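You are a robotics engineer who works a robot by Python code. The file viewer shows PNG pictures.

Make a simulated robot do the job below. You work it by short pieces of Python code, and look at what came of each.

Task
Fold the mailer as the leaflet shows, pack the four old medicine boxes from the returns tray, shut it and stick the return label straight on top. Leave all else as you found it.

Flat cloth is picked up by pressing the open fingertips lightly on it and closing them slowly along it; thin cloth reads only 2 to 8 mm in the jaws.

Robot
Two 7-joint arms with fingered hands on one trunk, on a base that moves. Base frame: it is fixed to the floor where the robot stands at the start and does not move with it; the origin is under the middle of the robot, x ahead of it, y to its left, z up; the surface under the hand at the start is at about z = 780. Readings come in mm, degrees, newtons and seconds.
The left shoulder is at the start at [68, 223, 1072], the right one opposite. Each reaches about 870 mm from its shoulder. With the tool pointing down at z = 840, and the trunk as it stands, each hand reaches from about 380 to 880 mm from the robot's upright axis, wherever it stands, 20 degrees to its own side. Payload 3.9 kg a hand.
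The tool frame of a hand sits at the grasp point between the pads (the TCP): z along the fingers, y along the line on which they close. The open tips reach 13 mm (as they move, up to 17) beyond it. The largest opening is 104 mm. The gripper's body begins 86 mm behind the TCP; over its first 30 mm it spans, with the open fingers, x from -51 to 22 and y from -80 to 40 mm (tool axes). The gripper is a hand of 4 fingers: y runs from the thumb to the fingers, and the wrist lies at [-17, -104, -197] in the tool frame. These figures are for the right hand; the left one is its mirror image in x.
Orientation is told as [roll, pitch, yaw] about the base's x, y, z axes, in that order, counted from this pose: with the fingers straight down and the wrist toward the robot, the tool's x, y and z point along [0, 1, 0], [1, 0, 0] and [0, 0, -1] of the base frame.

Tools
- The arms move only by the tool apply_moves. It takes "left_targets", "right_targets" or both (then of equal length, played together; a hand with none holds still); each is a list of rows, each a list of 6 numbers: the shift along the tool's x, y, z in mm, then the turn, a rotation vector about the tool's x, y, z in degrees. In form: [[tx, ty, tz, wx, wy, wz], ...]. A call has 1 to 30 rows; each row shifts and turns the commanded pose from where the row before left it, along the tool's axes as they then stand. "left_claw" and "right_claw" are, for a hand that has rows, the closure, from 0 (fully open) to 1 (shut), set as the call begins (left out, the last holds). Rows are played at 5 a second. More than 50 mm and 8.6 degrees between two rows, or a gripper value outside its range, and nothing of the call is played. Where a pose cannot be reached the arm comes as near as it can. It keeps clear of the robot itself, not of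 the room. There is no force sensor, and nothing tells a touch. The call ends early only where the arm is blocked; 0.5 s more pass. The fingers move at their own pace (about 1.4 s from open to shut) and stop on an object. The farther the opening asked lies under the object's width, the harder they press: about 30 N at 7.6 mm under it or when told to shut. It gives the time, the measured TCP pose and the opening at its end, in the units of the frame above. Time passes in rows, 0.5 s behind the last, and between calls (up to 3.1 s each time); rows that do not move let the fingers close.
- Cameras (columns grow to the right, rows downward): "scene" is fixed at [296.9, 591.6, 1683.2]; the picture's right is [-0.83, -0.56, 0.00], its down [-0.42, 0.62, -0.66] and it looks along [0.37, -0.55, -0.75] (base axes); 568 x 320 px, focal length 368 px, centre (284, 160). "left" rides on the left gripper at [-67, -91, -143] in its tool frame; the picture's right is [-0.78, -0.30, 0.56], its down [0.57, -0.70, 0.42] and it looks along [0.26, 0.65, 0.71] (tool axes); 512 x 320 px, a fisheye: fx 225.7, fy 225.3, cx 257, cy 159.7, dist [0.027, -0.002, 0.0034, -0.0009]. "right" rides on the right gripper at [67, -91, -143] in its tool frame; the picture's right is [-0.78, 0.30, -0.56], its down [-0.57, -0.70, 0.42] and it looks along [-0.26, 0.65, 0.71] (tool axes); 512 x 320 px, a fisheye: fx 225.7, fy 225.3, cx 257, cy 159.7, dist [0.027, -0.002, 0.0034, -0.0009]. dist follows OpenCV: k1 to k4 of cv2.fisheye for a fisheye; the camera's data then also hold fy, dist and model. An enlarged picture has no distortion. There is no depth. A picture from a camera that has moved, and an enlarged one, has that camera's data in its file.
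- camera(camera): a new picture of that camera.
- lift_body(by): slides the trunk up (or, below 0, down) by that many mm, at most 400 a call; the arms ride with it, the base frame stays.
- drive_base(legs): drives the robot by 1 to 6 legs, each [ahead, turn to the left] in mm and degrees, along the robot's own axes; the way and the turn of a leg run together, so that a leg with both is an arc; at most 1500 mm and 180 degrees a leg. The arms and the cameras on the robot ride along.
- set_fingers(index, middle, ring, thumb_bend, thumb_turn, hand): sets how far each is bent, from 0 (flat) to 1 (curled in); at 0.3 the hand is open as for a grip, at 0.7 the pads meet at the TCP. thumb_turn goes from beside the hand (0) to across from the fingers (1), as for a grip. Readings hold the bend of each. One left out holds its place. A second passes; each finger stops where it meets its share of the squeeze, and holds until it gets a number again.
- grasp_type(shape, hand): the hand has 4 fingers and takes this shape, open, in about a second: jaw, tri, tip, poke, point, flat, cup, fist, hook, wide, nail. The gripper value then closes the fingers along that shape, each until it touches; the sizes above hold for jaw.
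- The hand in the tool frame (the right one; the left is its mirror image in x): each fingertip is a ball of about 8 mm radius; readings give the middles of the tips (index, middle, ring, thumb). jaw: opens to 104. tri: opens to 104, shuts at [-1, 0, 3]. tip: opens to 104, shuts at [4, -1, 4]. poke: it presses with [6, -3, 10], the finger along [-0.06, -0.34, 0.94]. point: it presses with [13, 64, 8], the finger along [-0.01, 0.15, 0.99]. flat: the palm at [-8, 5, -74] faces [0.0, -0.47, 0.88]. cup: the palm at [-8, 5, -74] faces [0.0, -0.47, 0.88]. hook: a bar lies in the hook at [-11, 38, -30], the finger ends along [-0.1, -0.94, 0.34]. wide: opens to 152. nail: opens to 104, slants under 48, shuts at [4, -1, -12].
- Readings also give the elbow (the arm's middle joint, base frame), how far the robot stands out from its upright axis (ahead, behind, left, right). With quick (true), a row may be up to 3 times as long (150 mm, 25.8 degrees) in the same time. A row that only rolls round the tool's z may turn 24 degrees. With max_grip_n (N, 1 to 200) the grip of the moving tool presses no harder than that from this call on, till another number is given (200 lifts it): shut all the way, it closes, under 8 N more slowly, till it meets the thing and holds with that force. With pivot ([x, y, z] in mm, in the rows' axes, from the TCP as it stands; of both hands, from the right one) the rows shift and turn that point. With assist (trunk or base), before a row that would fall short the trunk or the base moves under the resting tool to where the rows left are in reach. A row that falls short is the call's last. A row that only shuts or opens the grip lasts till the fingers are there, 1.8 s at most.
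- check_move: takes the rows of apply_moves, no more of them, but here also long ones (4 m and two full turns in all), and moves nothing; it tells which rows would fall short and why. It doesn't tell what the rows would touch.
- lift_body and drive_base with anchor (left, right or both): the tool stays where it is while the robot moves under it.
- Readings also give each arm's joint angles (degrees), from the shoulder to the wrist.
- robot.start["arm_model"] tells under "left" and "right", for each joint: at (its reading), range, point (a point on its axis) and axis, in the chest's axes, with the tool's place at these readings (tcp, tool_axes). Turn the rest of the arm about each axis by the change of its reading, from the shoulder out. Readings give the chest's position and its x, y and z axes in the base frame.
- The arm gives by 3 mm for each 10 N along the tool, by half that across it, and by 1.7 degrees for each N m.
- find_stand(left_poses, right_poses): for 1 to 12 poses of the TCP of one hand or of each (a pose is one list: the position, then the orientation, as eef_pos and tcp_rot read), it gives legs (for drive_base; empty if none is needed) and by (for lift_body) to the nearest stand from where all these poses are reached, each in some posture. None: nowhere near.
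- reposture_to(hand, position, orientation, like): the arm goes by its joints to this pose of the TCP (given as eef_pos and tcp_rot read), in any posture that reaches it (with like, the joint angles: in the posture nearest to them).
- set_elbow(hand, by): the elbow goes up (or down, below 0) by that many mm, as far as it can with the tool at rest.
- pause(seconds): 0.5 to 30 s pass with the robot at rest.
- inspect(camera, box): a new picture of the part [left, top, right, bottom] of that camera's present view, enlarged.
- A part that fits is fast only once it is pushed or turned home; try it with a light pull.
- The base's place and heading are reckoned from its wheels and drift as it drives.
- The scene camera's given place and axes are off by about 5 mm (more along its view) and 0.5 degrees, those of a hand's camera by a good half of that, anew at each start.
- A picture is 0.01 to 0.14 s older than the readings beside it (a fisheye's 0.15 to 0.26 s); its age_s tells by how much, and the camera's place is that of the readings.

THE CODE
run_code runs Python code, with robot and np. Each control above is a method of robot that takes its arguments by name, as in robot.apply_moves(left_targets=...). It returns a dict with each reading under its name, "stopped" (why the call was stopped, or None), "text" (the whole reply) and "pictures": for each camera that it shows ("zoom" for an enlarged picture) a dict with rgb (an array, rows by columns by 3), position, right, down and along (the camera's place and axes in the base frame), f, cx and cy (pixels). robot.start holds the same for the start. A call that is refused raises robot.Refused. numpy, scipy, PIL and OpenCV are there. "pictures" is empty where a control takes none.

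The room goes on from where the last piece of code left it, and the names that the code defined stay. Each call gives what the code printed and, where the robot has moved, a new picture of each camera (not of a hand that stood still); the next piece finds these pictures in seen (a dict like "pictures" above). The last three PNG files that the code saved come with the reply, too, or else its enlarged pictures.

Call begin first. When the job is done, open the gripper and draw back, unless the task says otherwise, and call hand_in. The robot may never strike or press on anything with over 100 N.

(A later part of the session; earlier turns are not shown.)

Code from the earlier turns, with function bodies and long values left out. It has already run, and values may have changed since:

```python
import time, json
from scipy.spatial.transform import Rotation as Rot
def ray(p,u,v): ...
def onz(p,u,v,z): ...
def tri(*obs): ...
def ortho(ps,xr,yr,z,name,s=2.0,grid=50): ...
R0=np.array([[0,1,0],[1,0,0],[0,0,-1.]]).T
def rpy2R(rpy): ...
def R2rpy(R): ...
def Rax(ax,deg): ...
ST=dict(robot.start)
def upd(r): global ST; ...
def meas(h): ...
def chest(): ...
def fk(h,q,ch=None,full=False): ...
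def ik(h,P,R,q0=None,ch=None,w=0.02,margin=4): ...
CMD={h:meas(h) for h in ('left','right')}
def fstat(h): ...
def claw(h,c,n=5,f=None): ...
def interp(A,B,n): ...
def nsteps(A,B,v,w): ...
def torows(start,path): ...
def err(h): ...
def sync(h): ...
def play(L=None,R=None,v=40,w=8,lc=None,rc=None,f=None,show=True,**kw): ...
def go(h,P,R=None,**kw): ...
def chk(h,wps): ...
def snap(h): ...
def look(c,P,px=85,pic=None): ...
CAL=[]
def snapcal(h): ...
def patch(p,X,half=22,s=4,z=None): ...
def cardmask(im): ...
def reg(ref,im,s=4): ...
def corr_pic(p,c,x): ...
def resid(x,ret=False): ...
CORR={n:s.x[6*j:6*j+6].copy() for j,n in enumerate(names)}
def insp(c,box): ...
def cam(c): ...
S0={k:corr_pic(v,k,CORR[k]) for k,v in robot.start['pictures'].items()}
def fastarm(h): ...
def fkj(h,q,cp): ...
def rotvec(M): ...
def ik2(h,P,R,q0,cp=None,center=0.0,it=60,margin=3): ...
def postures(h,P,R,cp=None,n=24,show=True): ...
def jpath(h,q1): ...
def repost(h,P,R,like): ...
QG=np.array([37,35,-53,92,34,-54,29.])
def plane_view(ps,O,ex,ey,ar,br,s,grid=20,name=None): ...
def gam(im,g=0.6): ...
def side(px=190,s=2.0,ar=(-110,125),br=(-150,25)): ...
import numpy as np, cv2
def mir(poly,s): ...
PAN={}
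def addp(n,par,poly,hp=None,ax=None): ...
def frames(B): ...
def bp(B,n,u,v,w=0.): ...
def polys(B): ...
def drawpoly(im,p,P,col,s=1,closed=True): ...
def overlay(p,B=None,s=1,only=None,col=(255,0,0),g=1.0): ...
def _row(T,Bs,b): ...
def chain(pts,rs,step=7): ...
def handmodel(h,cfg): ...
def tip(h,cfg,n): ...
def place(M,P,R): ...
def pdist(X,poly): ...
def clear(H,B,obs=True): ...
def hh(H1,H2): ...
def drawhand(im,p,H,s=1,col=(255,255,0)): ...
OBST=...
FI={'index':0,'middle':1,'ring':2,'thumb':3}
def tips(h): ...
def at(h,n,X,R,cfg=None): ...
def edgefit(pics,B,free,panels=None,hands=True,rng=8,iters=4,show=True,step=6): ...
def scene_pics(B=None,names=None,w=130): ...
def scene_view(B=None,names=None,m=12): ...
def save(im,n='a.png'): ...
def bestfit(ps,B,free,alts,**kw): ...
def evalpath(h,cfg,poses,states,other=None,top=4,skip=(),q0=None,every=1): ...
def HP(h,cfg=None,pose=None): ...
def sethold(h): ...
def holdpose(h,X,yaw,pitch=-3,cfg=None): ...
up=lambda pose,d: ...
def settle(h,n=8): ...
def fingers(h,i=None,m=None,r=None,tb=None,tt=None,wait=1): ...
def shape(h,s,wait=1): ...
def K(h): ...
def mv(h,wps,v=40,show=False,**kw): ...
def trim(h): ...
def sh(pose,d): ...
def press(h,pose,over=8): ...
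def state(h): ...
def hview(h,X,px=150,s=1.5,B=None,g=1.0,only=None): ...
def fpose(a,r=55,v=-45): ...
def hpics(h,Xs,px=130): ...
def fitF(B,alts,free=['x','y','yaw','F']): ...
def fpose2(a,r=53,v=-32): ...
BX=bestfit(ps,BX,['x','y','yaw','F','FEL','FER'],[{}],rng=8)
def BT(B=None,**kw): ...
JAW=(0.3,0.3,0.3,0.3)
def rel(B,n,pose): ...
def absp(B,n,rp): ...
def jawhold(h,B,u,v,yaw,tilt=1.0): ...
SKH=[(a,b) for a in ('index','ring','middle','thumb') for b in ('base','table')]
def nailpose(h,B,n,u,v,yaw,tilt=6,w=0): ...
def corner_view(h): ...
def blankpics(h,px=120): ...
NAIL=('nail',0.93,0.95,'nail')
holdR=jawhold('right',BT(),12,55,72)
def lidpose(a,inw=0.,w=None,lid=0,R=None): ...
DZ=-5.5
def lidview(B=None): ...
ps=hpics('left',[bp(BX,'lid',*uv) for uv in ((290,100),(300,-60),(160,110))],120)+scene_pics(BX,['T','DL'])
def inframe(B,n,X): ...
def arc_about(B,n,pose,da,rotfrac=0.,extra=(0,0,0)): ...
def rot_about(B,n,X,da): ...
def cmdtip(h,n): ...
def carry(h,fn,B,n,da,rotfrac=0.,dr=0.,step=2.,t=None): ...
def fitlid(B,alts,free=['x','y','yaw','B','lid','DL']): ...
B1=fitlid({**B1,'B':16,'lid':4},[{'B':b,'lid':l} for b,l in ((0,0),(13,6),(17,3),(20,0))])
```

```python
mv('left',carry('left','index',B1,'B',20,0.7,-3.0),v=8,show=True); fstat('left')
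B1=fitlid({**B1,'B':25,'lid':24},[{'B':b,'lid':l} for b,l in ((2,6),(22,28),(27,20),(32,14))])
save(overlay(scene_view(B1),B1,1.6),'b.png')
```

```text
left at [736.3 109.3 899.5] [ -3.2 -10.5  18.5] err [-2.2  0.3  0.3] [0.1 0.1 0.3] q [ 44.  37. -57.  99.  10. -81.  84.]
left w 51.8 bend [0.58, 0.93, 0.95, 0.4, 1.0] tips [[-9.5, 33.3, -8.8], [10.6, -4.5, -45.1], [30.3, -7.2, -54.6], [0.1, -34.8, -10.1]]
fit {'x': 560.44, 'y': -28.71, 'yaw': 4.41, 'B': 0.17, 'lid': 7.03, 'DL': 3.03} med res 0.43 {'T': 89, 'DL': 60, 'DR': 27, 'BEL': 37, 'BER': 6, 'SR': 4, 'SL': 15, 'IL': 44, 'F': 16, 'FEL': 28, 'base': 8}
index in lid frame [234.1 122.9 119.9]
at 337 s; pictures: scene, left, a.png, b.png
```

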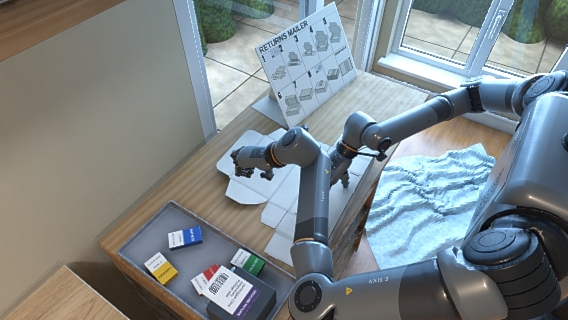

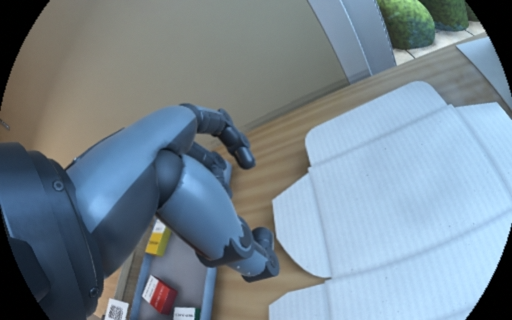

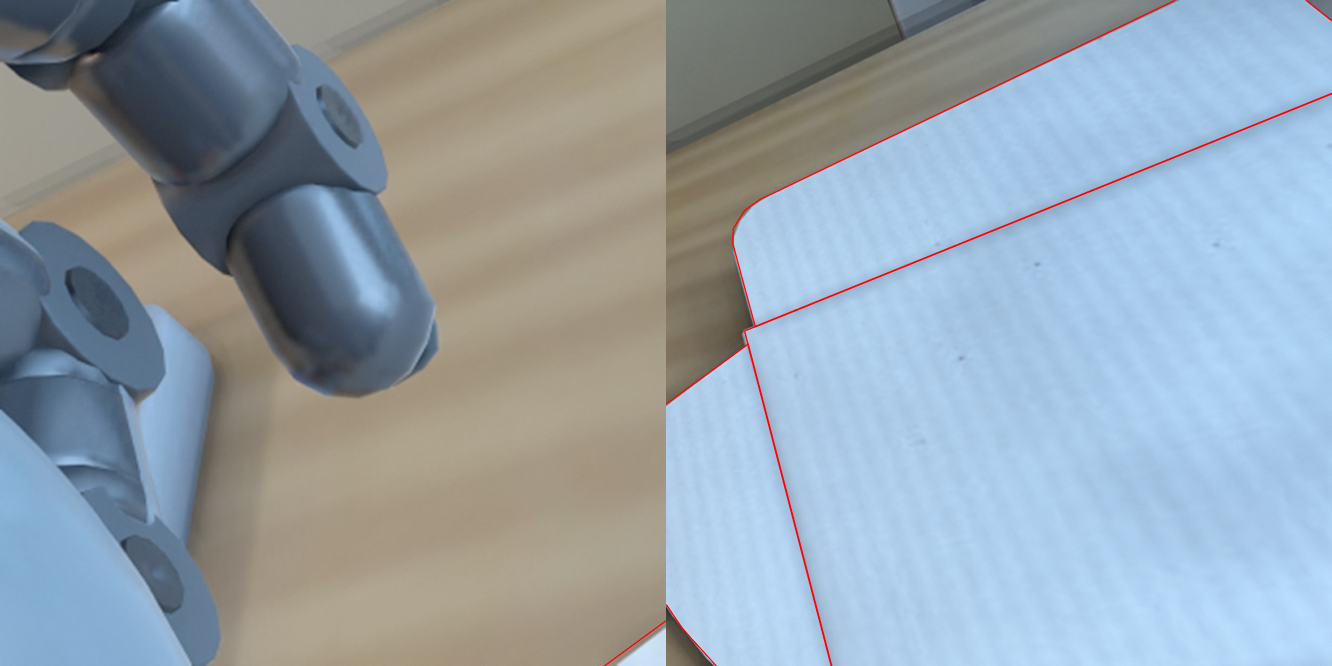

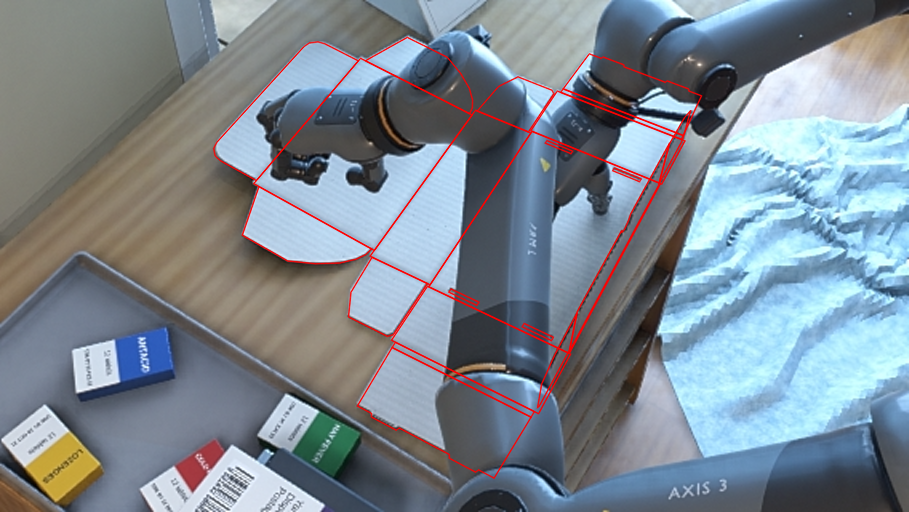

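```python
BX.update(x=560.4,y=-28.7,yaw=4.4,B=0,lid=7,DL=2)
P,R=CMD['left']; mv('left',[(P+[0,20,20],R)])
shape('left','hook'); fstat('left')
p,R=meas('left'); z=look('left',p+R@[0,30,-30],px=150); zs=look('scene',p+R@[0,20,-40],px=70)
save(np.hstack([overlay(z,None,1.25,g=0.7),overlay(zs,None,2,g=0.7)]))
```

```text
left w 39.9 bend [0.6, 0.52, 0.58, 0.77, 0.13] tips [[-9.9, 34.4, -16.0], [11.3, 37.8, -10.3], [33.5, 31.7, -14.9], [-50.0, 47.4, -41.7]]
at 343 s; pictures: scene, right, left, a.png
```

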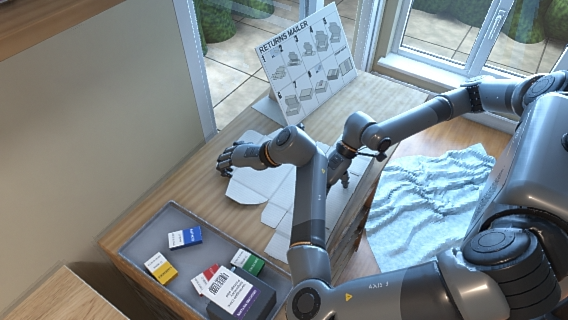

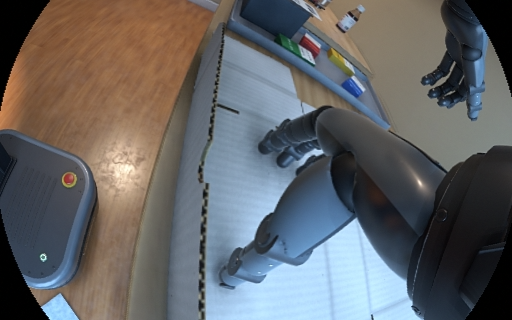

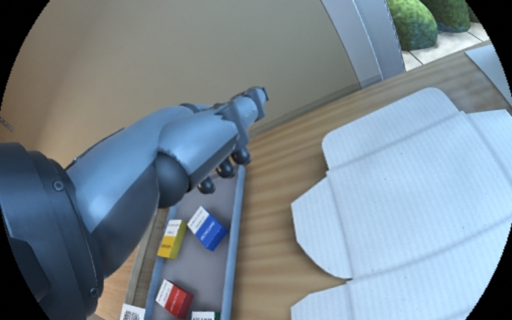

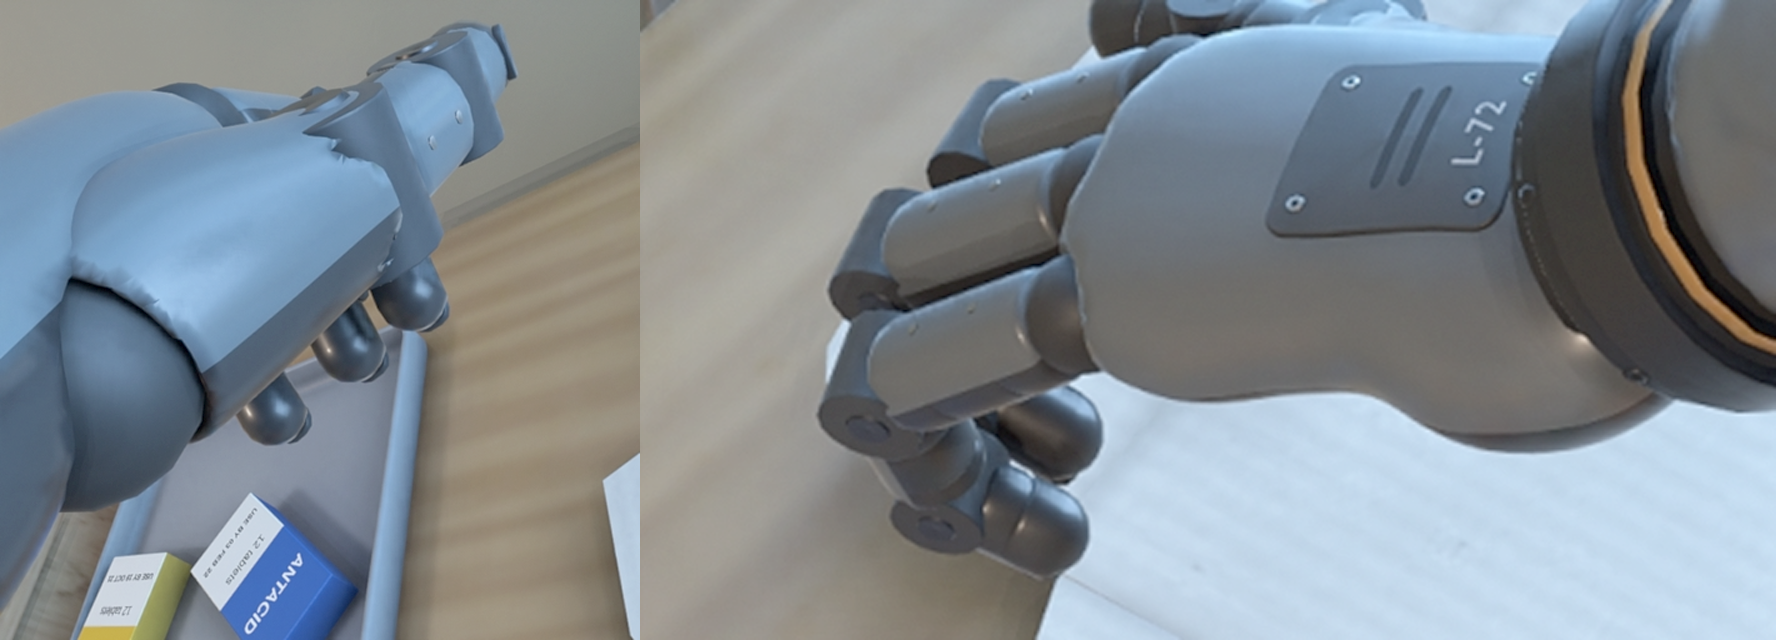

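```python
shape('left','nail'); claw('left',0.55); settle('left'); fstat('left')
ZS=781.5
RN=Rax('z',0)@Rax('y',11)@Rax('x',20)@R0
def hookpose(B,inw,w,R): return at('left','index',bp(B,'lid',274.3-0.94*inw,121-0.336*inw,w),R)
B0=BT(); ptab=lambda inw:(lambda p:(p[0]+[0,0,(779.5+10.3)-(p[0]+p[1]@np.array(ST['left_fingertips'][0]))[2]],p[1]))(hookpose(B0,inw,-9,RN))
S=[BT(),BT(lid=8.5),BT(B=10,lid=12),BT(B=30,lid=20),BT(B=50,lid=28),BT(B=70,lid=36)]
ax=frames(BX)['base'][0]@[0,-1,0]
PP=[ptab(-12),ptab(6)]+[hookpose(b,9,-10,Rax(ax,max(0,b['B']+b['lid']-35)*0.7)@RN) for b in S[2:]]
evalpath('left',NAIL,PP,S,other=HP('right',JAW),top=5)
print(chk('left',[up(PP[0],60)]+PP))
```

```text
left w 46.5 bend [0.61, 0.93, 0.95, 0.4, 1.0] tips [[-9.6, 29.5, -11.6], [10.9, -2.9, -44.4], [30.2, -6.6, -54.4], [-1.1, -32.4, -13.1]]
Traceback (most recent call last):
  File "code59", line 7, in <module>
    S=[BT(),BT(lid=8.5),BT(B=10,lid=12),BT(B=30,lid=20),BT(B=50,lid=28),BT(B=70,lid=36)]
                        ~~^^^^^^^^^^^^^
  File "code47", line 4, in BT
    def BT(B=None,**kw): return {**(B or BX),'z':ZS,**kw}
                                ^^^^^^^^^^^^^^^^^^^^^^^^^
TypeError: 'int' object is not a mapping
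at 352 s; pictures: scene, left
```

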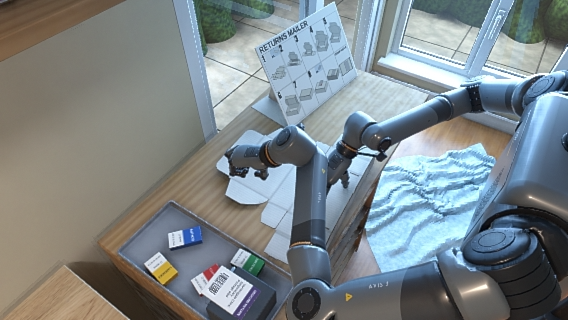

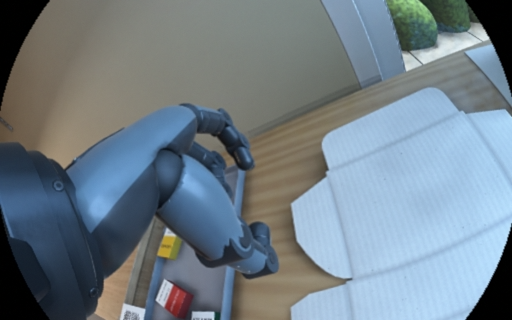

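```python
def BT(S_=None,**kw): return {**(S_ or BX),'z':ZS,**kw}
ZS=782.3; OBST['table']=(np.array([736,-80,380.]),np.array([272,550,400.]),np.eye(3))
B0=BT()
S=[BT(),BT(lid=8.5),BT(B=10,lid=12),BT(B=30,lid=20),BT(B=50,lid=28),BT(B=70,lid=36)]
ax=frames(BX)['base'][0]@[0,-1,0]
PP=[ptab(-12),ptab(6)]+[hookpose(b,9,-10,Rax(ax,max(0,b['B']+b['lid']-35)*0.7)@RN) for b in S[2:]]
evalpath('left',NAIL,PP,S,other=HP('right',JAW),top=5)
print(chk('left',[up(PP[0],60)]+PP))
```

```text
0 [805. 131. 788.] ik 0.0 mg 37 hh 119 index/table 2 thumb/DL 3 index/T 4 index/DL 6 middle/DL 10
1 [789. 124. 788.] ik 0.0 mg 39 hh 103 index/lid -2 index/T -2 index/DL 1 index/table 2 middle/DL 2
2 [779. 122. 829.] ik 0.0 mg 36 hh 117 index/T -6 index/lid -2 index/DL 1 middle/DL 2 ring/DL 16
3 [741. 119. 897.] ik 0.0 mg 27 hh 96 index/T -8 index/DL 1 middle/DL 3 index/lid 4 middle/lid 15
4 [678. 114. 936.] ik 0.0 mg 23 hh 53 index/T -9 index/DL 1 middle/DL 3 index/lid 7 middle/lid 15
5 [605. 108. 943.] ik 0.0 mg 29 hh 40 index/T -9 index/DL 1 middle/DL 5 index/lid 7 middle/T 12
every row is in reach
left fingertips at the last pose, as now bent (base frame): [[623.0, 93.0, 966.0], [574.0, 100.0, 976.0], [561.0, 114.0, 987.0], [572.0, 102.0, 932.0]]
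at 354 s; pictures: scene
```

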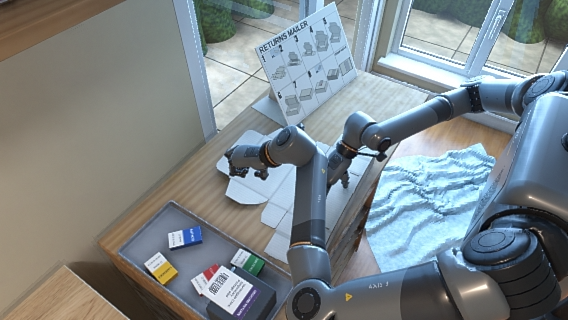

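```python
RN=Rax('z',4)@Rax('y',11)@Rax('x',16)@R0
def hookpose(B,inw,w,R): return at('left','index',bp(B,'lid',270.7-0.94*inw,132-0.336*inw,w),R)
PP=[ptab(-14),ptab(6)]+[hookpose(b,9,-10,Rax(ax,max(0,b['B']+b['lid']-35)*0.7)@RN) for b in S[2:]]
evalpath('left',NAIL,PP,S,other=HP('right',JAW),top=5)
mv('left',[up(PP[0],80),up(PP[0],20)],v=25); trim('left')
mv('left',[up(PP[0],-1)],v=5,show=True); print(tips('left')[[0,3]])
mv('left',[up(PP[1],-1)],v=3,show=True); fstat('left')
B1=fitlid(BX,[{'lid':7},{'lid':9}],free=['x','y','yaw','lid','DL'])
```

```text
0 [801. 140. 787.] ik 0.0 mg 40 hh 130 index/table 2 thumb/DL 3 index/DL 8 middle/DL 9 thumb/table 17
1 [783. 132. 787.] ik 0.0 mg 42 hh 112 index/DL 1 middle/DL 1 index/table 2 thumb/DL 4 index/lid 9
2 [774. 130. 827.] ik 0.0 mg 36 hh 125 middle/DL 1 index/DL 1 index/lid 8 index/T 9 ring/DL 14
3 [737. 127. 893.] ik 0.0 mg 28 hh 109 index/DL 1 middle/DL 2 index/T 5 index/lid 10 ring/DL 17
4 [676. 122. 931.] ik 0.0 mg 24 hh 67 index/DL 1 middle/DL 3 index/T 4 index/lid 11 ring/DL 18
5 [605. 117. 938.] ik 0.0 mg 27 hh 53 index/DL 1 index/T 2 middle/DL 4 index/lid 13 palm/T 18
left at [803.2 139.7 784.2] [16.  10.8  4.2] err [ 1.7  0.1 -1.9] [ 0.  -0.2  0.2] q [ 60.  18. -66.  47.  36. -66.  48.]
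[[834.6 129.5 787. ]
 [774.1 132.9 802.3]]
left at [788.  131.5 784.8] [16.  10.8  4.2] err [ 4.6 -0.  -1.3] [ 0.  -0.2  0.2] q [ 58.  20. -66.  55.  34. -70.  51.]
left w 47.7 bend [0.62, 0.93, 0.95, 0.4, 1.0] tips [[-10.3, 30.1, -13.7], [10.9, -2.9, -44.4], [30.2, -6.6, -54.4], [-1.1, -32.4, -13.1]]
fit {'x': 561.05, 'y': -29.68, 'yaw': 4.24, 'lid': 7.26, 'DL': -1.86} med res 0.17 {'T': 31, 'DL': 33, 'BEL': 32, 'BER': 22, 'SR': 5, 'DR': 24, 'SL': 15, 'IL': 51, 'F': 16, 'FEL': 19, 'base': 8}
index in lid frame [269.5 130.3 -10.9]
at 369 s; pictures: scene, left, a.png
```

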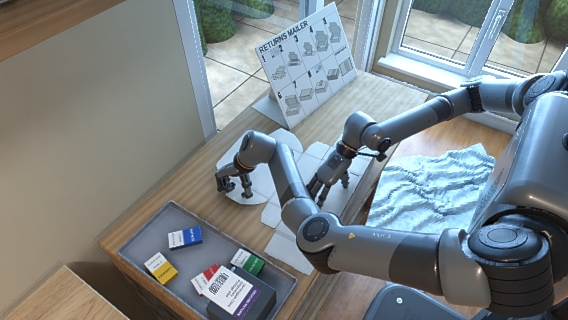

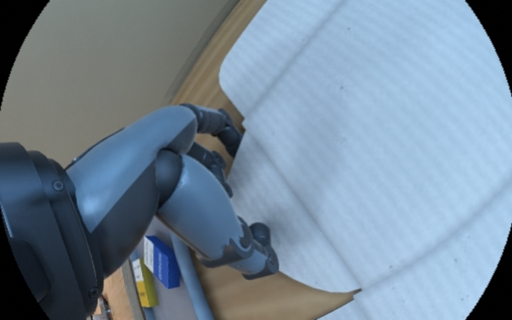

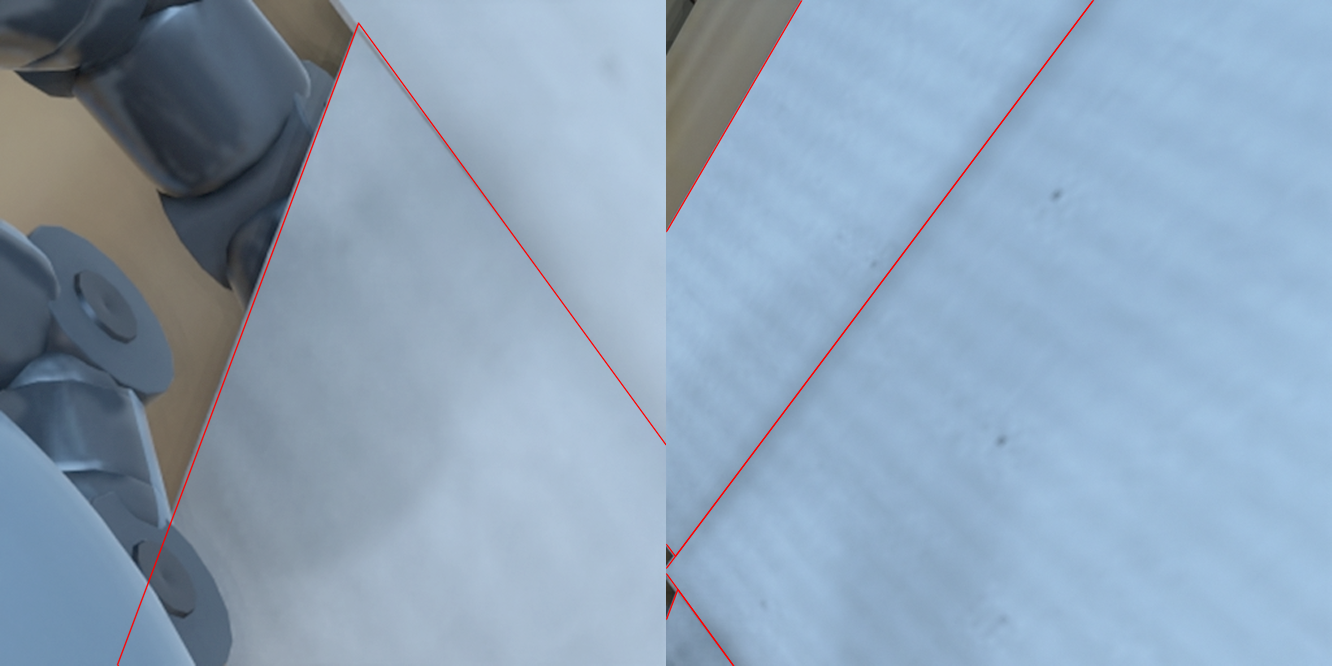

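```python
BX.update(x=560.8,y=-29.2,yaw=4.3)
def lp(b,l,inw=11):
    B=BT(B=b,lid=l); return hookpose(B,inw,-10,Rax(ax,max(0,b+l-35)*0.7)@RN)
mv('left',[up(ptab(9),0),lp(3,9),lp(10,12),lp(15,14),lp(20,16)],v=6,show=True); fstat('left')
B1=fitlid({**BX,'B':20,'lid':16},[{'B':b,'lid':l} for b,l in ((0,7),(14,24),(20,16),(24,10))])
```

```text
left at [759.2 127.9 859.6] [16.  10.5  4.1] err [ 2.  -0.2 -2.3] [-0.   0.2  0.1] q [ 58.  30. -62.  76.  34. -83.  54.]
left w 46.9 bend [0.62, 0.93, 0.95, 0.4, 1.0] tips [[-9.5, 29.4, -11.8], [10.9, -2.9, -44.4], [30.2, -6.6, -54.4], [-1.1, -32.4, -13.1]]
fit {'x': 560.91, 'y': -29.26, 'yaw': 4.25, 'B': 12.3, 'lid': 25.04, 'DL': 2.16} med res 0.34 {'T': 29, 'DL': 32, 'BEL': 32, 'SL': 14, 'BER': 22, 'SR': 5, 'DR': 20, 'IL': 33, 'F': 16, 'FEL': 15, 'base': 8}
index in lid frame [260.7 129.6  -9.3]
at 381 s; pictures: scene, left, a.png
```

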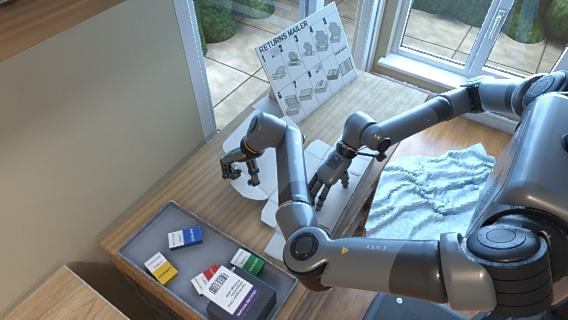

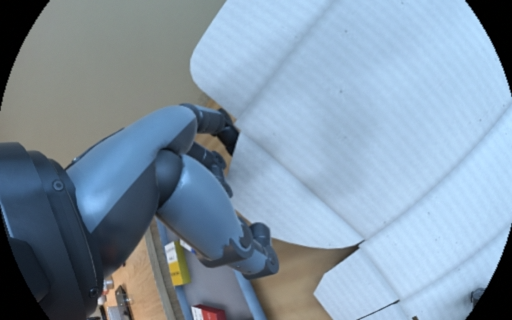

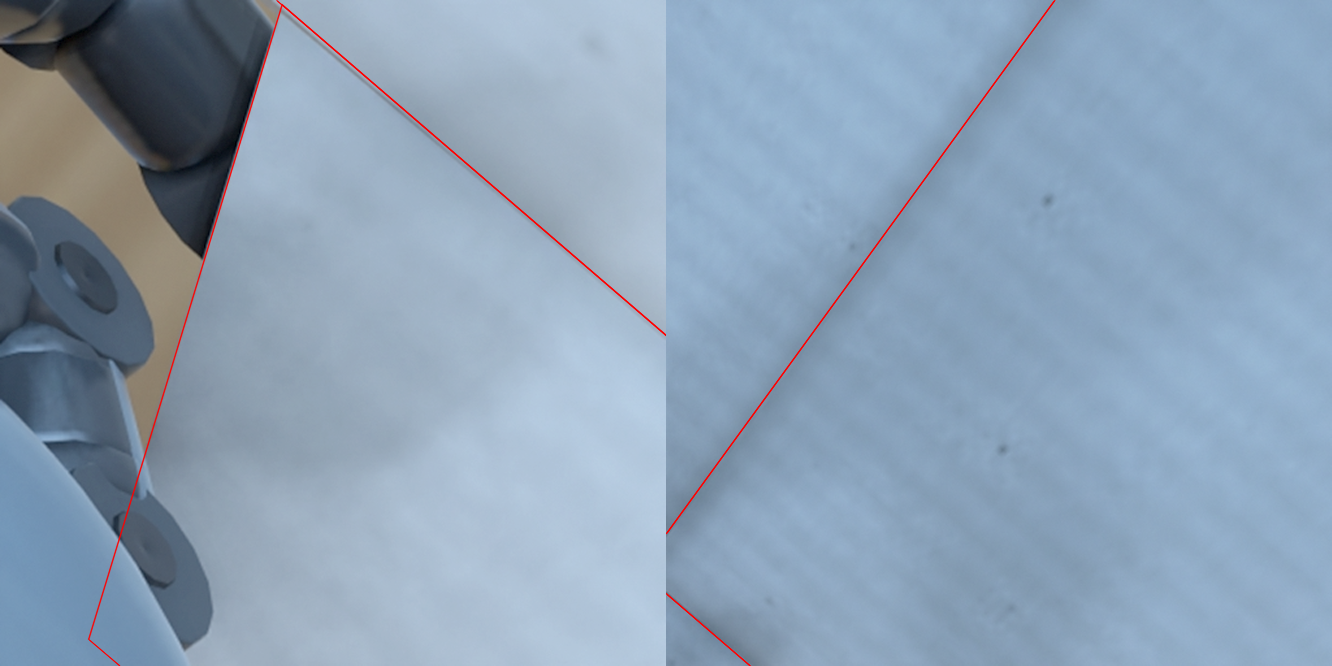

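```python
def sweep(pa,pb,xr,yr,zs,s=1.5):
    out=[]
    for z in zs:
        a=cv2.cvtColor(ortho(pa,xr,yr,z,None,s=s,grid=0),cv2.COLOR_RGB2GRAY).astype(np.float32); b=cv2.cvtColor(ortho(pb,xr,yr,z,None,s=s,grid=0),cv2.COLOR_RGB2GRAY).astype(np.float32)
        a=cv2.GaussianBlur(a,(0,0),1.5)-cv2.GaussianBlur(a,(0,0),8); b=cv2.GaussianBlur(b,(0,0),1.5)-cv2.GaussianBlur(b,(0,0),8)
        out.append((a*b).sum()/np.sqrt((a*a).sum()*(b*b).sum()))
    k=int(np.argmax(out)); return zs[k],out[k]
print('label',sweep(S0['scene'],S0['left'],(540,630),(350,410),np.arange(820,920,2.)),sweep(S0['scene'],S0['right'],(540,630),(350,410),np.arange(820,920,2.)))
print('blue',sweep(S0['scene'],S0['left'],(770,835),(290,355),np.arange(785,830,1.)))
zl=sweep(S0['scene'],S0['left'],(540,630),(350,410),np.arange(820,920,2.))[0]
save(np.hstack([ortho(p,(470,700),(280,480),zl,None,s=2.4,grid=20) for p in (S0['scene'],S0['left'],S0['right'])]))
pr=corr_pic(CAL[1]['pic'],'right',CORR['right'])
print('leaflet top left',tri((S0['scene'],255.5,47.5),(pr,362,41)),'top right',onz(S0['scene'],335.5,2,1065),'bottom',onz(S0['scene'],290,129.5,781),onz(S0['scene'],357.5,76,781))
```

```text
label (np.float64(862.0), np.float32(0.8858079)) (np.float64(854.0), np.float32(0.68701404))
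blue (np.float64(805.0), np.float32(0.84645605))
leaflet top left (array([ 953.7, -217.4, 1044.7]), [2.2534956597701483, 2.253495659770182]) top right [ 875.2 -594.1 1065. ] bottom [ 809.4 -202.   781. ] [ 753.4 -617.9  781. ]
at 381 s; pictures: a.png
```

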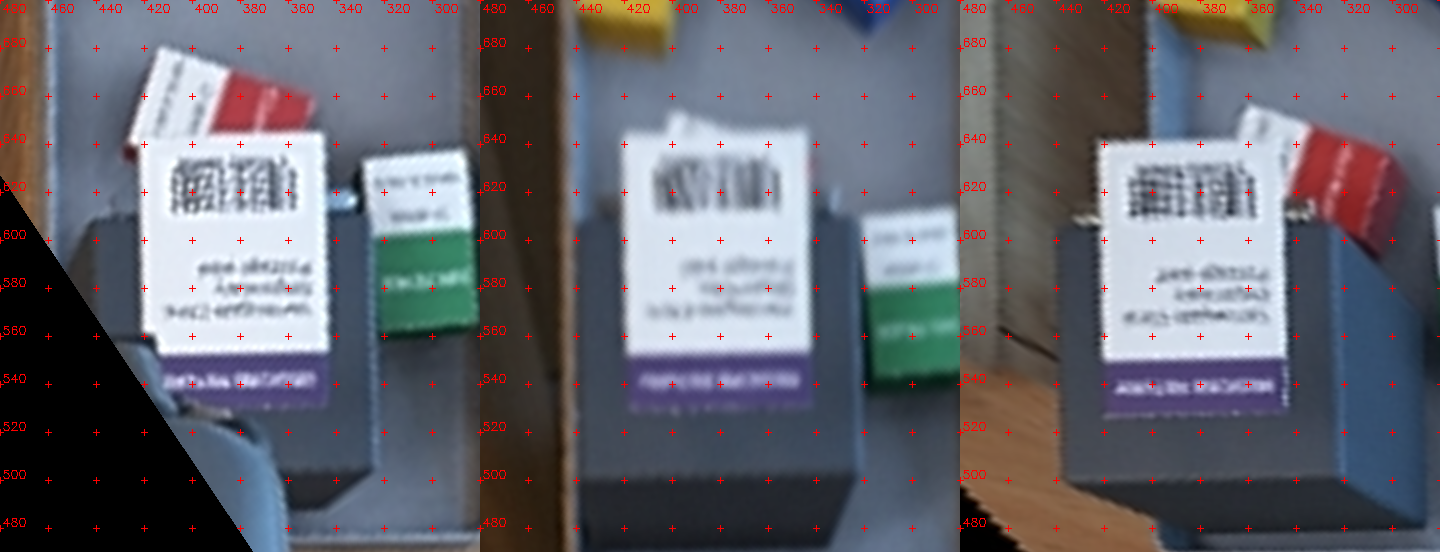

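```python
Rl=Rax('z',-7.7)@Rax('y',29)
OBST={'table':(np.array([736,-80,380.]),np.array([272,550,400.]),np.eye(3)),
      'tray':(np.array([712,350,792.]),np.array([228,105,13.]),np.eye(3)),
      'disp':(np.array([574,382,822.]),np.array([73,60,41.]),np.eye(3)),
      'leaflet':(np.array([781,-410,781.])+Rl@[6,0,151],np.array([7,212,152.]),Rl),
      'foot':(np.array([890,-420,784.]),np.array([95,212,6.]),Rax('z',-7.7))}
def armsph(pts): return chain([pts[3],pts[4],pts[5]],[58,48,45],40)
def score(h,cfg,M,P,R,B,q0,other,contact,cap=10,ikit=25):
    H=place(M,P,R)
    for fn,k in contact.items(): H[fn+'_tip']=H[fn][-k:]; H[fn]=H[fn][:-k]
    q,e,pts,mg=ik2(h,P,R,q0,center=0.1,it=ikit); H['arm']=armsph(pts)
    c=clear(H,B); pen=0; worst=(99,None)
    for (a,b),d in c.items():
        if a.endswith('_tip'): d=d+cap+(0 if b in PAN else -cap/2)
        elif a in contact: d=d+cap*0.7
        if d<cap: pen+=(cap-d)**2
        if d<worst[0]: worst=(round(d,1),a,b)
    hd=99
    if other is not None:
        hd=hh(H,other); pen+=max(0,25-hd)**2
    ext=np.linalg.norm(pts[5]-pts[1])
    pen+=min(e,60)**2+0.5*max(0,18-mg)**2+0.1*max(0,ext-635)**2
    return pen,q,(worst,round(hd),round(e,1),round(mg))
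from scipy.optimize import minimize
def optR(h,cfg,fn,X,B,R0_,q0,other=None,contact=None,wreg=0.01,n=120,seed=0,sig=12):
    M=handmodel(h,cfg); t=M[fn][-1,:3]; contact=contact or {fn:2}; rng=np.random.default_rng(seed)
    def f(x):
        R=Rot.from_rotvec(np.radians(x)).as_matrix()@R0_; p,q,info=score(h,cfg,M,X-R@t,R,B,q0,other,contact); return p+wreg*(x@x),q,info,R
    x=np.zeros(3); best=f(x)
    for k in range(n):
        y=x+rng.normal(size=3)*sig*(1-0.85*k/n); r=f(y)
        if r[0]<best[0]: best,x=r,y
    return best
def Rdir(h,f,p):
    """orientation from the flat fingers' direction f and the palm's normal p"""
    f=np.array(f,float); f/=np.linalg.norm(f); p=np.array(p,float); p-=f*(f@p); p/=np.linalg.norm(p)
    ft=np.array([0,.77,.64]); ft/=np.linalg.norm(ft); pt=np.array([0,-ft[2],ft[1]])
    return np.array([f,p,np.cross(f,p)]).T@np.array([ft,pt,np.cross(ft,pt)])
FLAT=(0,0,0,'flat'); STICK=(0,1,1,'point'); POINT=(0.3,1,1,'point')
t0=time.time()
for h,sg in (('right',-1),('left',1)):
  for nm,cfg,fn in (('flat',FLAT,'middle'),('stick',STICK,'index'),('point',POINT,'index')):
    for pn,p in (('down',(0,0,-1)),('robot',(-1,0,0)),('up',(0,0,1))):
        B=BT(B=17,lid=30); X=bp(B,'B',140,sg*106,-10); R_=Rdir(h,(0.1,-sg*0.8,-0.6),p)
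        qs=postures(h,X-R_@tip(h,cfg,fn),R_,n=4,show=False); q0=qs[0][0] if qs else QG
        b=optR(h,cfg,fn,X,B,R_,q0,n=60); print(h,nm,pn,'%.0f'%b[0],b[2],'f',(b[3]@[0,.77,.64]).round(2).tolist(),'palm',(b[3]@[0,-.64,.77]).round(2).tolist(),np.round(b[1]))
print(time.time()-t0)
```

```text
right flat down 493 ((np.float64(-3.1), 'ring', 'table'), 99, np.float64(0.0), 43) f [0.12, 0.85, -0.51] palm [-0.52, -0.39, -0.76] [ 46.  49. -69.  45. -42.  68. 100.]
right flat robot 522 ((np.float64(-4.7), 'ring', 'table'), 99, np.float64(0.0), 31) f [0.11, 0.85, -0.51] palm [-0.58, -0.37, -0.73] [ 33.  36. -20.  64.  91. -84. -50.]
right flat up 255 ((np.float64(0.7), 'middle', 'BER'), 99, np.float64(0.0), 19) f [-0.1, 0.83, -0.56] palm [0.35, 0.55, 0.76] [ 51.  32. -54.  21. -39.  87. -95.]
right stick down 208 ((np.float64(0.1), 'index', 'B'), 99, np.float64(0.0), 18) f [0.66, 0.19, -0.73] palm [0.21, -0.98, -0.06] [  55.   62.  -70.  100. -146.   55.  153.]
right stick robot 280 ((np.float64(0.2), 'index', 'B'), 99, np.float64(0.0), 35) f [0.8, 0.02, -0.6] palm [-0.35, -0.8, -0.49] [ 22.  47. -56. 109.  -2. -70.  21.]
right stick up 70 ((np.float64(3.1), 'index', 'BER'), 99, np.float64(0.0), 17) f [-0.17, 0.84, -0.53] palm [-0.08, 0.52, 0.85] [  50.   31.  -54.   19.  -42.   97. -122.]
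right point down 225 ((np.float64(0.7), 'index', 'B'), 99, np.float64(0.0), 18) f [0.65, 0.53, -0.54] palm [-0.03, -0.69, -0.72] [  45.   66.  -67.   90. -112.   22.  154.]
right point robot 277 ((np.float64(-2.2), 'index', 'DR'), 99, np.float64(0.0), 21) f [0.1, 0.25, -0.96] palm [-0.99, 0.14, -0.06] [ 45.  32. -35.  71.  68. -94.  37.]
right point up 148 ((np.float64(3.2), 'index', 'BER'), 99, np.float64(0.0), 38) f [0.1, 0.66, -0.75] palm [-0.48, 0.69, 0.54] [  39.   43.  -46.   48.  -59.   74. -134.]
left flat down 494 ((np.float64(-2.6), 'ring', 'table'), 99, np.float64(0.0), 61) f [0.22, -0.83, -0.51] palm [-0.54, 0.33, -0.78] [ 43.  55. -71.  66. -43.  49. 111.]
left flat robot 568 ((np.float64(-4.3), 'ring', 'table'), 99, np.float64(0.0), 21) f [-0.12, -0.57, -0.81] palm [-0.98, 0.19, 0.01] [ 47.  36. -40.  70.  93. -94.  17.]
left flat up 222 ((np.float64(1.6), 'index', 'table'), 99, np.float64(0.0), 27) f [-0.14, -0.86, -0.5] palm [0.36, -0.51, 0.78] [ 48.  30. -52.  29. -40.  82. -92.]
left stick down 266 ((np.float64(1.3), 'index', 'B'), 99, np.float64(0.0), 21) f [0.46, -0.41, -0.79] palm [-0.06, 0.87, -0.49] [  63.   59.  -80.   87. -108.   42.  151.]
left stick robot 209 ((np.float64(-2.5), 'index', 'DL'), 99, np.float64(0.0), 18) f [-0.17, -0.56, -0.82] palm [-0.99, 0.06, 0.17] [ 49.  32. -38.  60.  93. -97.  22.]
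left stick up 30 ((np.float64(6.4), 'index', 'BEL'), 99, np.float64(0.0), 18) f [-0.25, -0.85, -0.46] palm [0.09, -0.49, 0.87] [  50.   26.  -54.   20.  -39.   96. -110.]
left point down 209 ((np.float64(0.1), 'index', 'B'), 99, np.float64(0.0), 17) f [0.64, -0.48, -0.6] palm [0.21, 0.86, -0.47] [  40.   55.  -55.  100. -143.   43.  155.]
left point robot 268 ((np.float64(-2.5), 'index', 'DL'), 99, np.float64(0.0), 31) f [0.13, -0.35, -0.93] palm [-0.86, -0.51, 0.07] [ 38.  35. -36.  84.  74. -84.  65.]
left point up 154 ((np.float64(0.9), 'index', 'BEL'), 99, np.float64(0.0), 63) f [0.26, -0.61, -0.75] palm [-0.25, -0.8, 0.55] [  28.   47.  -45.   74.  -67.   50. -109.]
11.491914749145508
at 381 s; pictures: none, as the robot has not moved
```

```python
mv('left',carry('left','index',B1,'B',10,0.3,+4.0),v=6,show=True)
B1=fitlid({**B1,'B':22,'lid':24},[{'B':b,'lid':l} for b,l in ((16,34),(20,28),(24,22),(28,16))],free=['x','y','yaw','B','lid','DL'])
```

```text
left at [745.8 127.5 886.8] [15.8  7.8  4.3] err [ 1.9  0.4 -3. ] [-0.3  0.5  0.3] q [ 56.  33. -60.  85.  32. -87.  56.]
fit {'x': 560.5, 'y': -30.04, 'yaw': 4.34, 'B': 18.97, 'lid': 28.3, 'DL': 3.37} med res 0.34 {'T': 34, 'DL': 34, 'BEL': 35, 'SL': 18, 'BER': 25, 'SR': 8, 'DR': 5, 'IL': 30, 'F': 16, 'FEL': 25, 'base': 7}
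index in lid frame [265.7 130.7  -7.4]
at 391 s; pictures: scene, left, a.png
```

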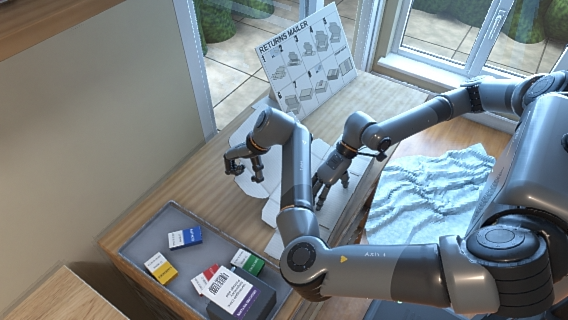

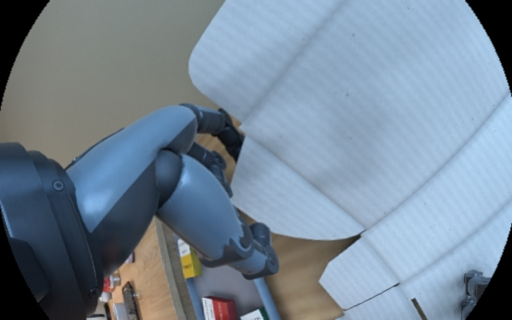

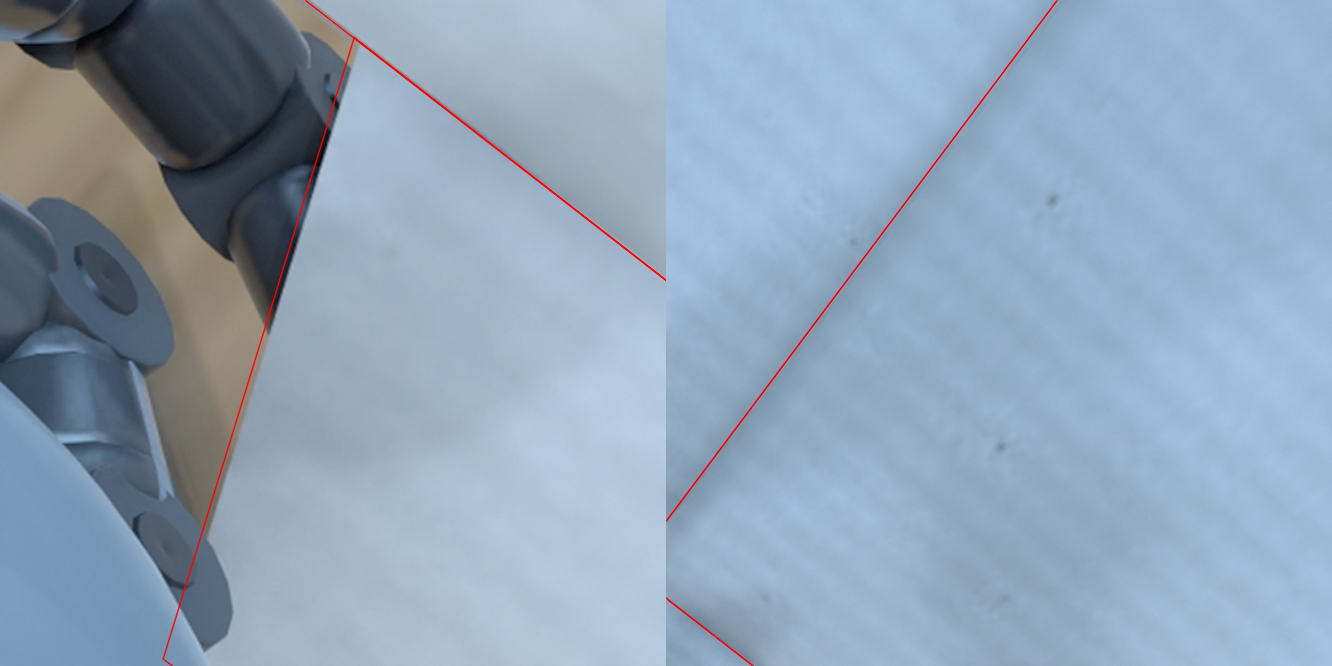

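```python
def liftstep(B,da,dr,dv=0,droll=0,rot=0.6):
    t=np.array(ST['left_fingertips'][0],float); W=carry('left','index',B,'B',da,rot,dr); Rl_=frames(B)['lid'][0]; out=[]
    for k,(P,R) in enumerate(W):
        f=(k+1)/len(W); X=P+R@t+Rl_[:,1]*dv*f; R2=Rax(R[:,1],droll*f)@R; out.append((X-R2@t,R2))
    mv('left',out,v=6,show=True)
    b,l=B['B'],B['lid']
    B=fitlid({**B,'B':b+da*0.7,'lid':l+da*0.45},[{'B':b+da*k,'lid':l+da*(1-k)/0.66} for k in (0.4,0.6,0.8,1.0)],free=['x','y','yaw','B','lid','DL'])
    X=inframe(B,'lid',tips('left')[0]); print('inw %.1f'%(-(X[0]-270.7)*0.94-(X[1]-132)*0.336)); return B
B1=liftstep(B1,15,-3.0,dv=-6,droll=-5)
```

```text
left at [712.4 117.9 913.3] [10.9 -1.3  4. ] err [ 2.6  0.2 -3.7] [-0.2  0.4 -0. ] q [ 50.  39. -58. 102.  23. -88.  65.]
fit {'x': 559.79, 'y': -28.51, 'yaw': 4.01, 'B': 33.05, 'lid': 30.42, 'DL': 3.11} med res 0.36 {'T': 42, 'DL': 33, 'BEL': 46, 'SL': 18, 'BER': 4, 'DR': 1, 'F': 16, 'IL': 39, 'FEL': 19, 'base': 7}
index in lid frame [261.9 123.8  -8.7]
inw 11.0
at 401 s; pictures: scene, left, a.png
```

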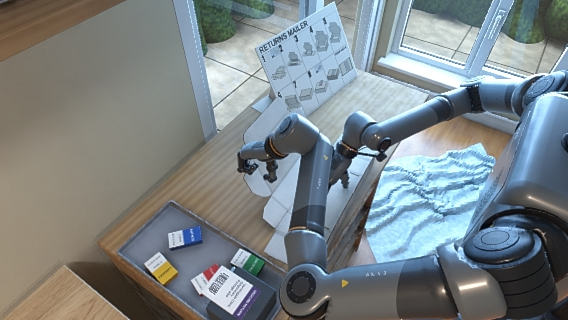

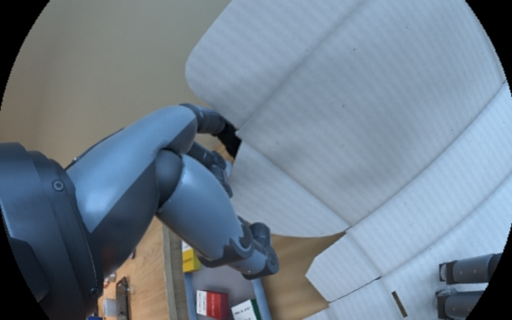

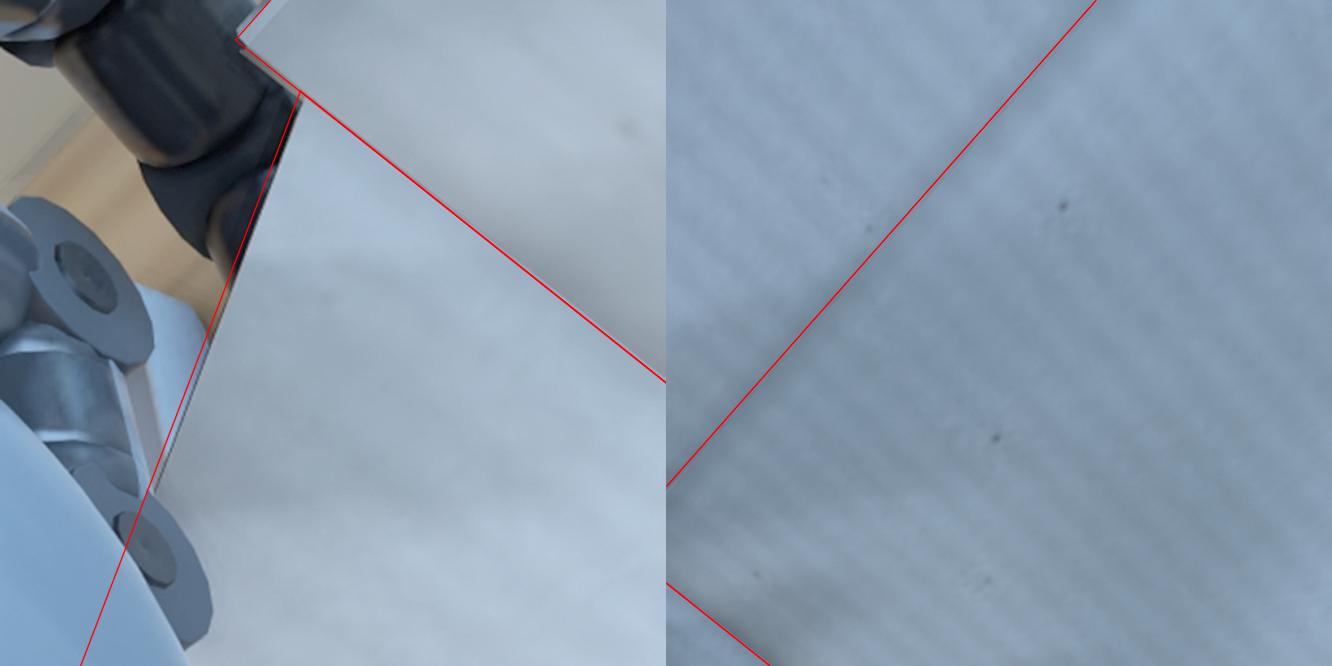

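```python
W=carry('left','index',B1,'B',50,0.7,0); S_=[{**B1,'B':33+2*(k+1)} for k in range(len(W))]
evalpath('left',NAIL,W,S_,other=HP('right',JAW),every=6,top=3)
evalpath('right',JAW,[CMD['right']]*3,[{**B1,'B':b,'lid':33} for b in (60,70,80)],skip=SKH)
B1=liftstep(B1,24,0.5,rot=0.7)
```

```text
0 [705. 117. 920.] ik 0.0 mg 26 hh 99 index/DL -4 index/T 4 middle/DL 5
6 [674. 115. 936.] ik 0.0 mg 22 hh 83 index/DL -4 index/T 3 middle/DL 5
12 [640. 113. 944.] ik 0.0 mg 28 hh 78 index/DL -4 index/T 2 middle/DL 5
18 [605. 110. 945.] ik 0.0 mg 23 hh 80 index/DL -4 index/T 1 middle/DL 5
24 [570. 108. 938.] ik 0.0 mg 20 hh 68 index/DL -4 index/T 1 middle/DL 6
0 [547. -24. 784.] ik 0.0 mg 30  ring/B 23 thumb/F 28 index/SL 43 middle/B 44
1 [547. -24. 784.] ik 0.0 mg 30  ring/B 23 thumb/F 28 wrist/T 40 wrist/lid 42
2 [547. -24. 784.] ik 0.0 mg 30  wrist/T 2 wrist/lid 6 wrist/DR 9 ring/B 23
left at [648.  113.8 941. ] [ 11.1 -18.1   3.9] err [ 2.3  0.6 -2.6] [-0.   0.4 -0.1] q [ 42.  46. -64. 121.   1. -93.  77.]
fit {'x': 561.02, 'y': -29.35, 'yaw': 4.2, 'B': 55.63, 'lid': 32.43, 'DL': 3.2} med res 0.24 {'T': 49, 'DL': 35, 'BEL': 56, 'SL': 33, 'base': 21, 'BER': 12, 'DR': 28, 'IL': 45, 'F': 16, 'FEL': 15}
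index in lid frame [262.7 124.7  -6.3]
inw 10.0
at 412 s; pictures: scene, left, a.png
```

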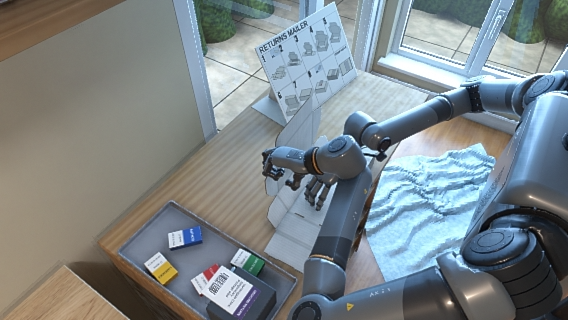

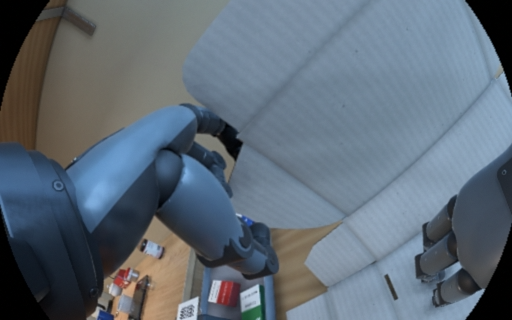

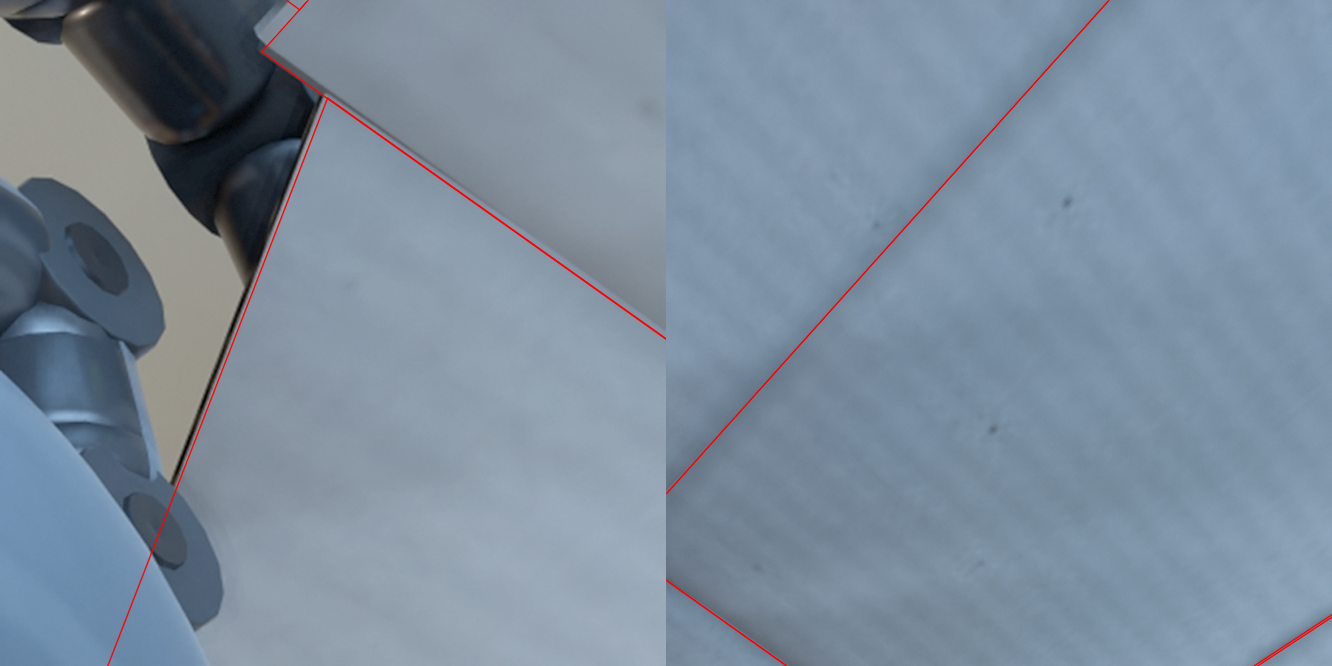

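```python
B1=liftstep(B1,18,0,rot=0.7); Bpk=B1['B']
mv('left',carry('left','index',B1,'B',-55,0.7,+6,step=4),v=14,show=True)
B1=fitlid({**B1,'B':38,'lid':14},[{'B':b,'lid':l} for b,l in ((30,16),(36,12),(42,14),(48,14))],free=['x','y','yaw','B','lid','DL'])
```

```text
left at [596.  110.4 942.3] [ 10.8 -30.6   4.2] err [ 3.1  1.1 -1.6] [-0.3  0.5  0.1] q [ 37.  48. -74. 128. -21. -97.  86.]
fit {'x': 559.73, 'y': -29.44, 'yaw': 4.12, 'B': 73.17, 'lid': 31.95, 'DL': 1.87} med res 0.38 {'T': 48, 'DL': 33, 'BEL': 54, 'SL': 23, 'base': 32, 'BER': 28, 'IR': 1, 'DR': 29, 'IL': 64, 'F': 16, 'FEL': 17}
index in lid frame [262.9 125.4  -5.2]
inw 9.6
left at [745.6 119.8 891.9] [11.   7.5  4.1] err [ 2.9 -0.3 -3.9] [-0.   0.1  0.1] q [ 55.  34. -58.  87.  33. -85.  57.]
fit {'x': 560.95, 'y': -29.35, 'yaw': 4.04, 'B': 33.41, 'lid': 14.55, 'DL': -1.18} med res 0.51 {'T': 29, 'DL': 28, 'BEL': 32, 'SL': 22, 'IL': 33, 'base': 12, 'BER': 28, 'SR': 10, 'DR': 16, 'FEL': 16, 'F': 15}
index in lid frame [262.6 124.2 -19.2]
at 432 s; pictures: scene, left, a.png
```

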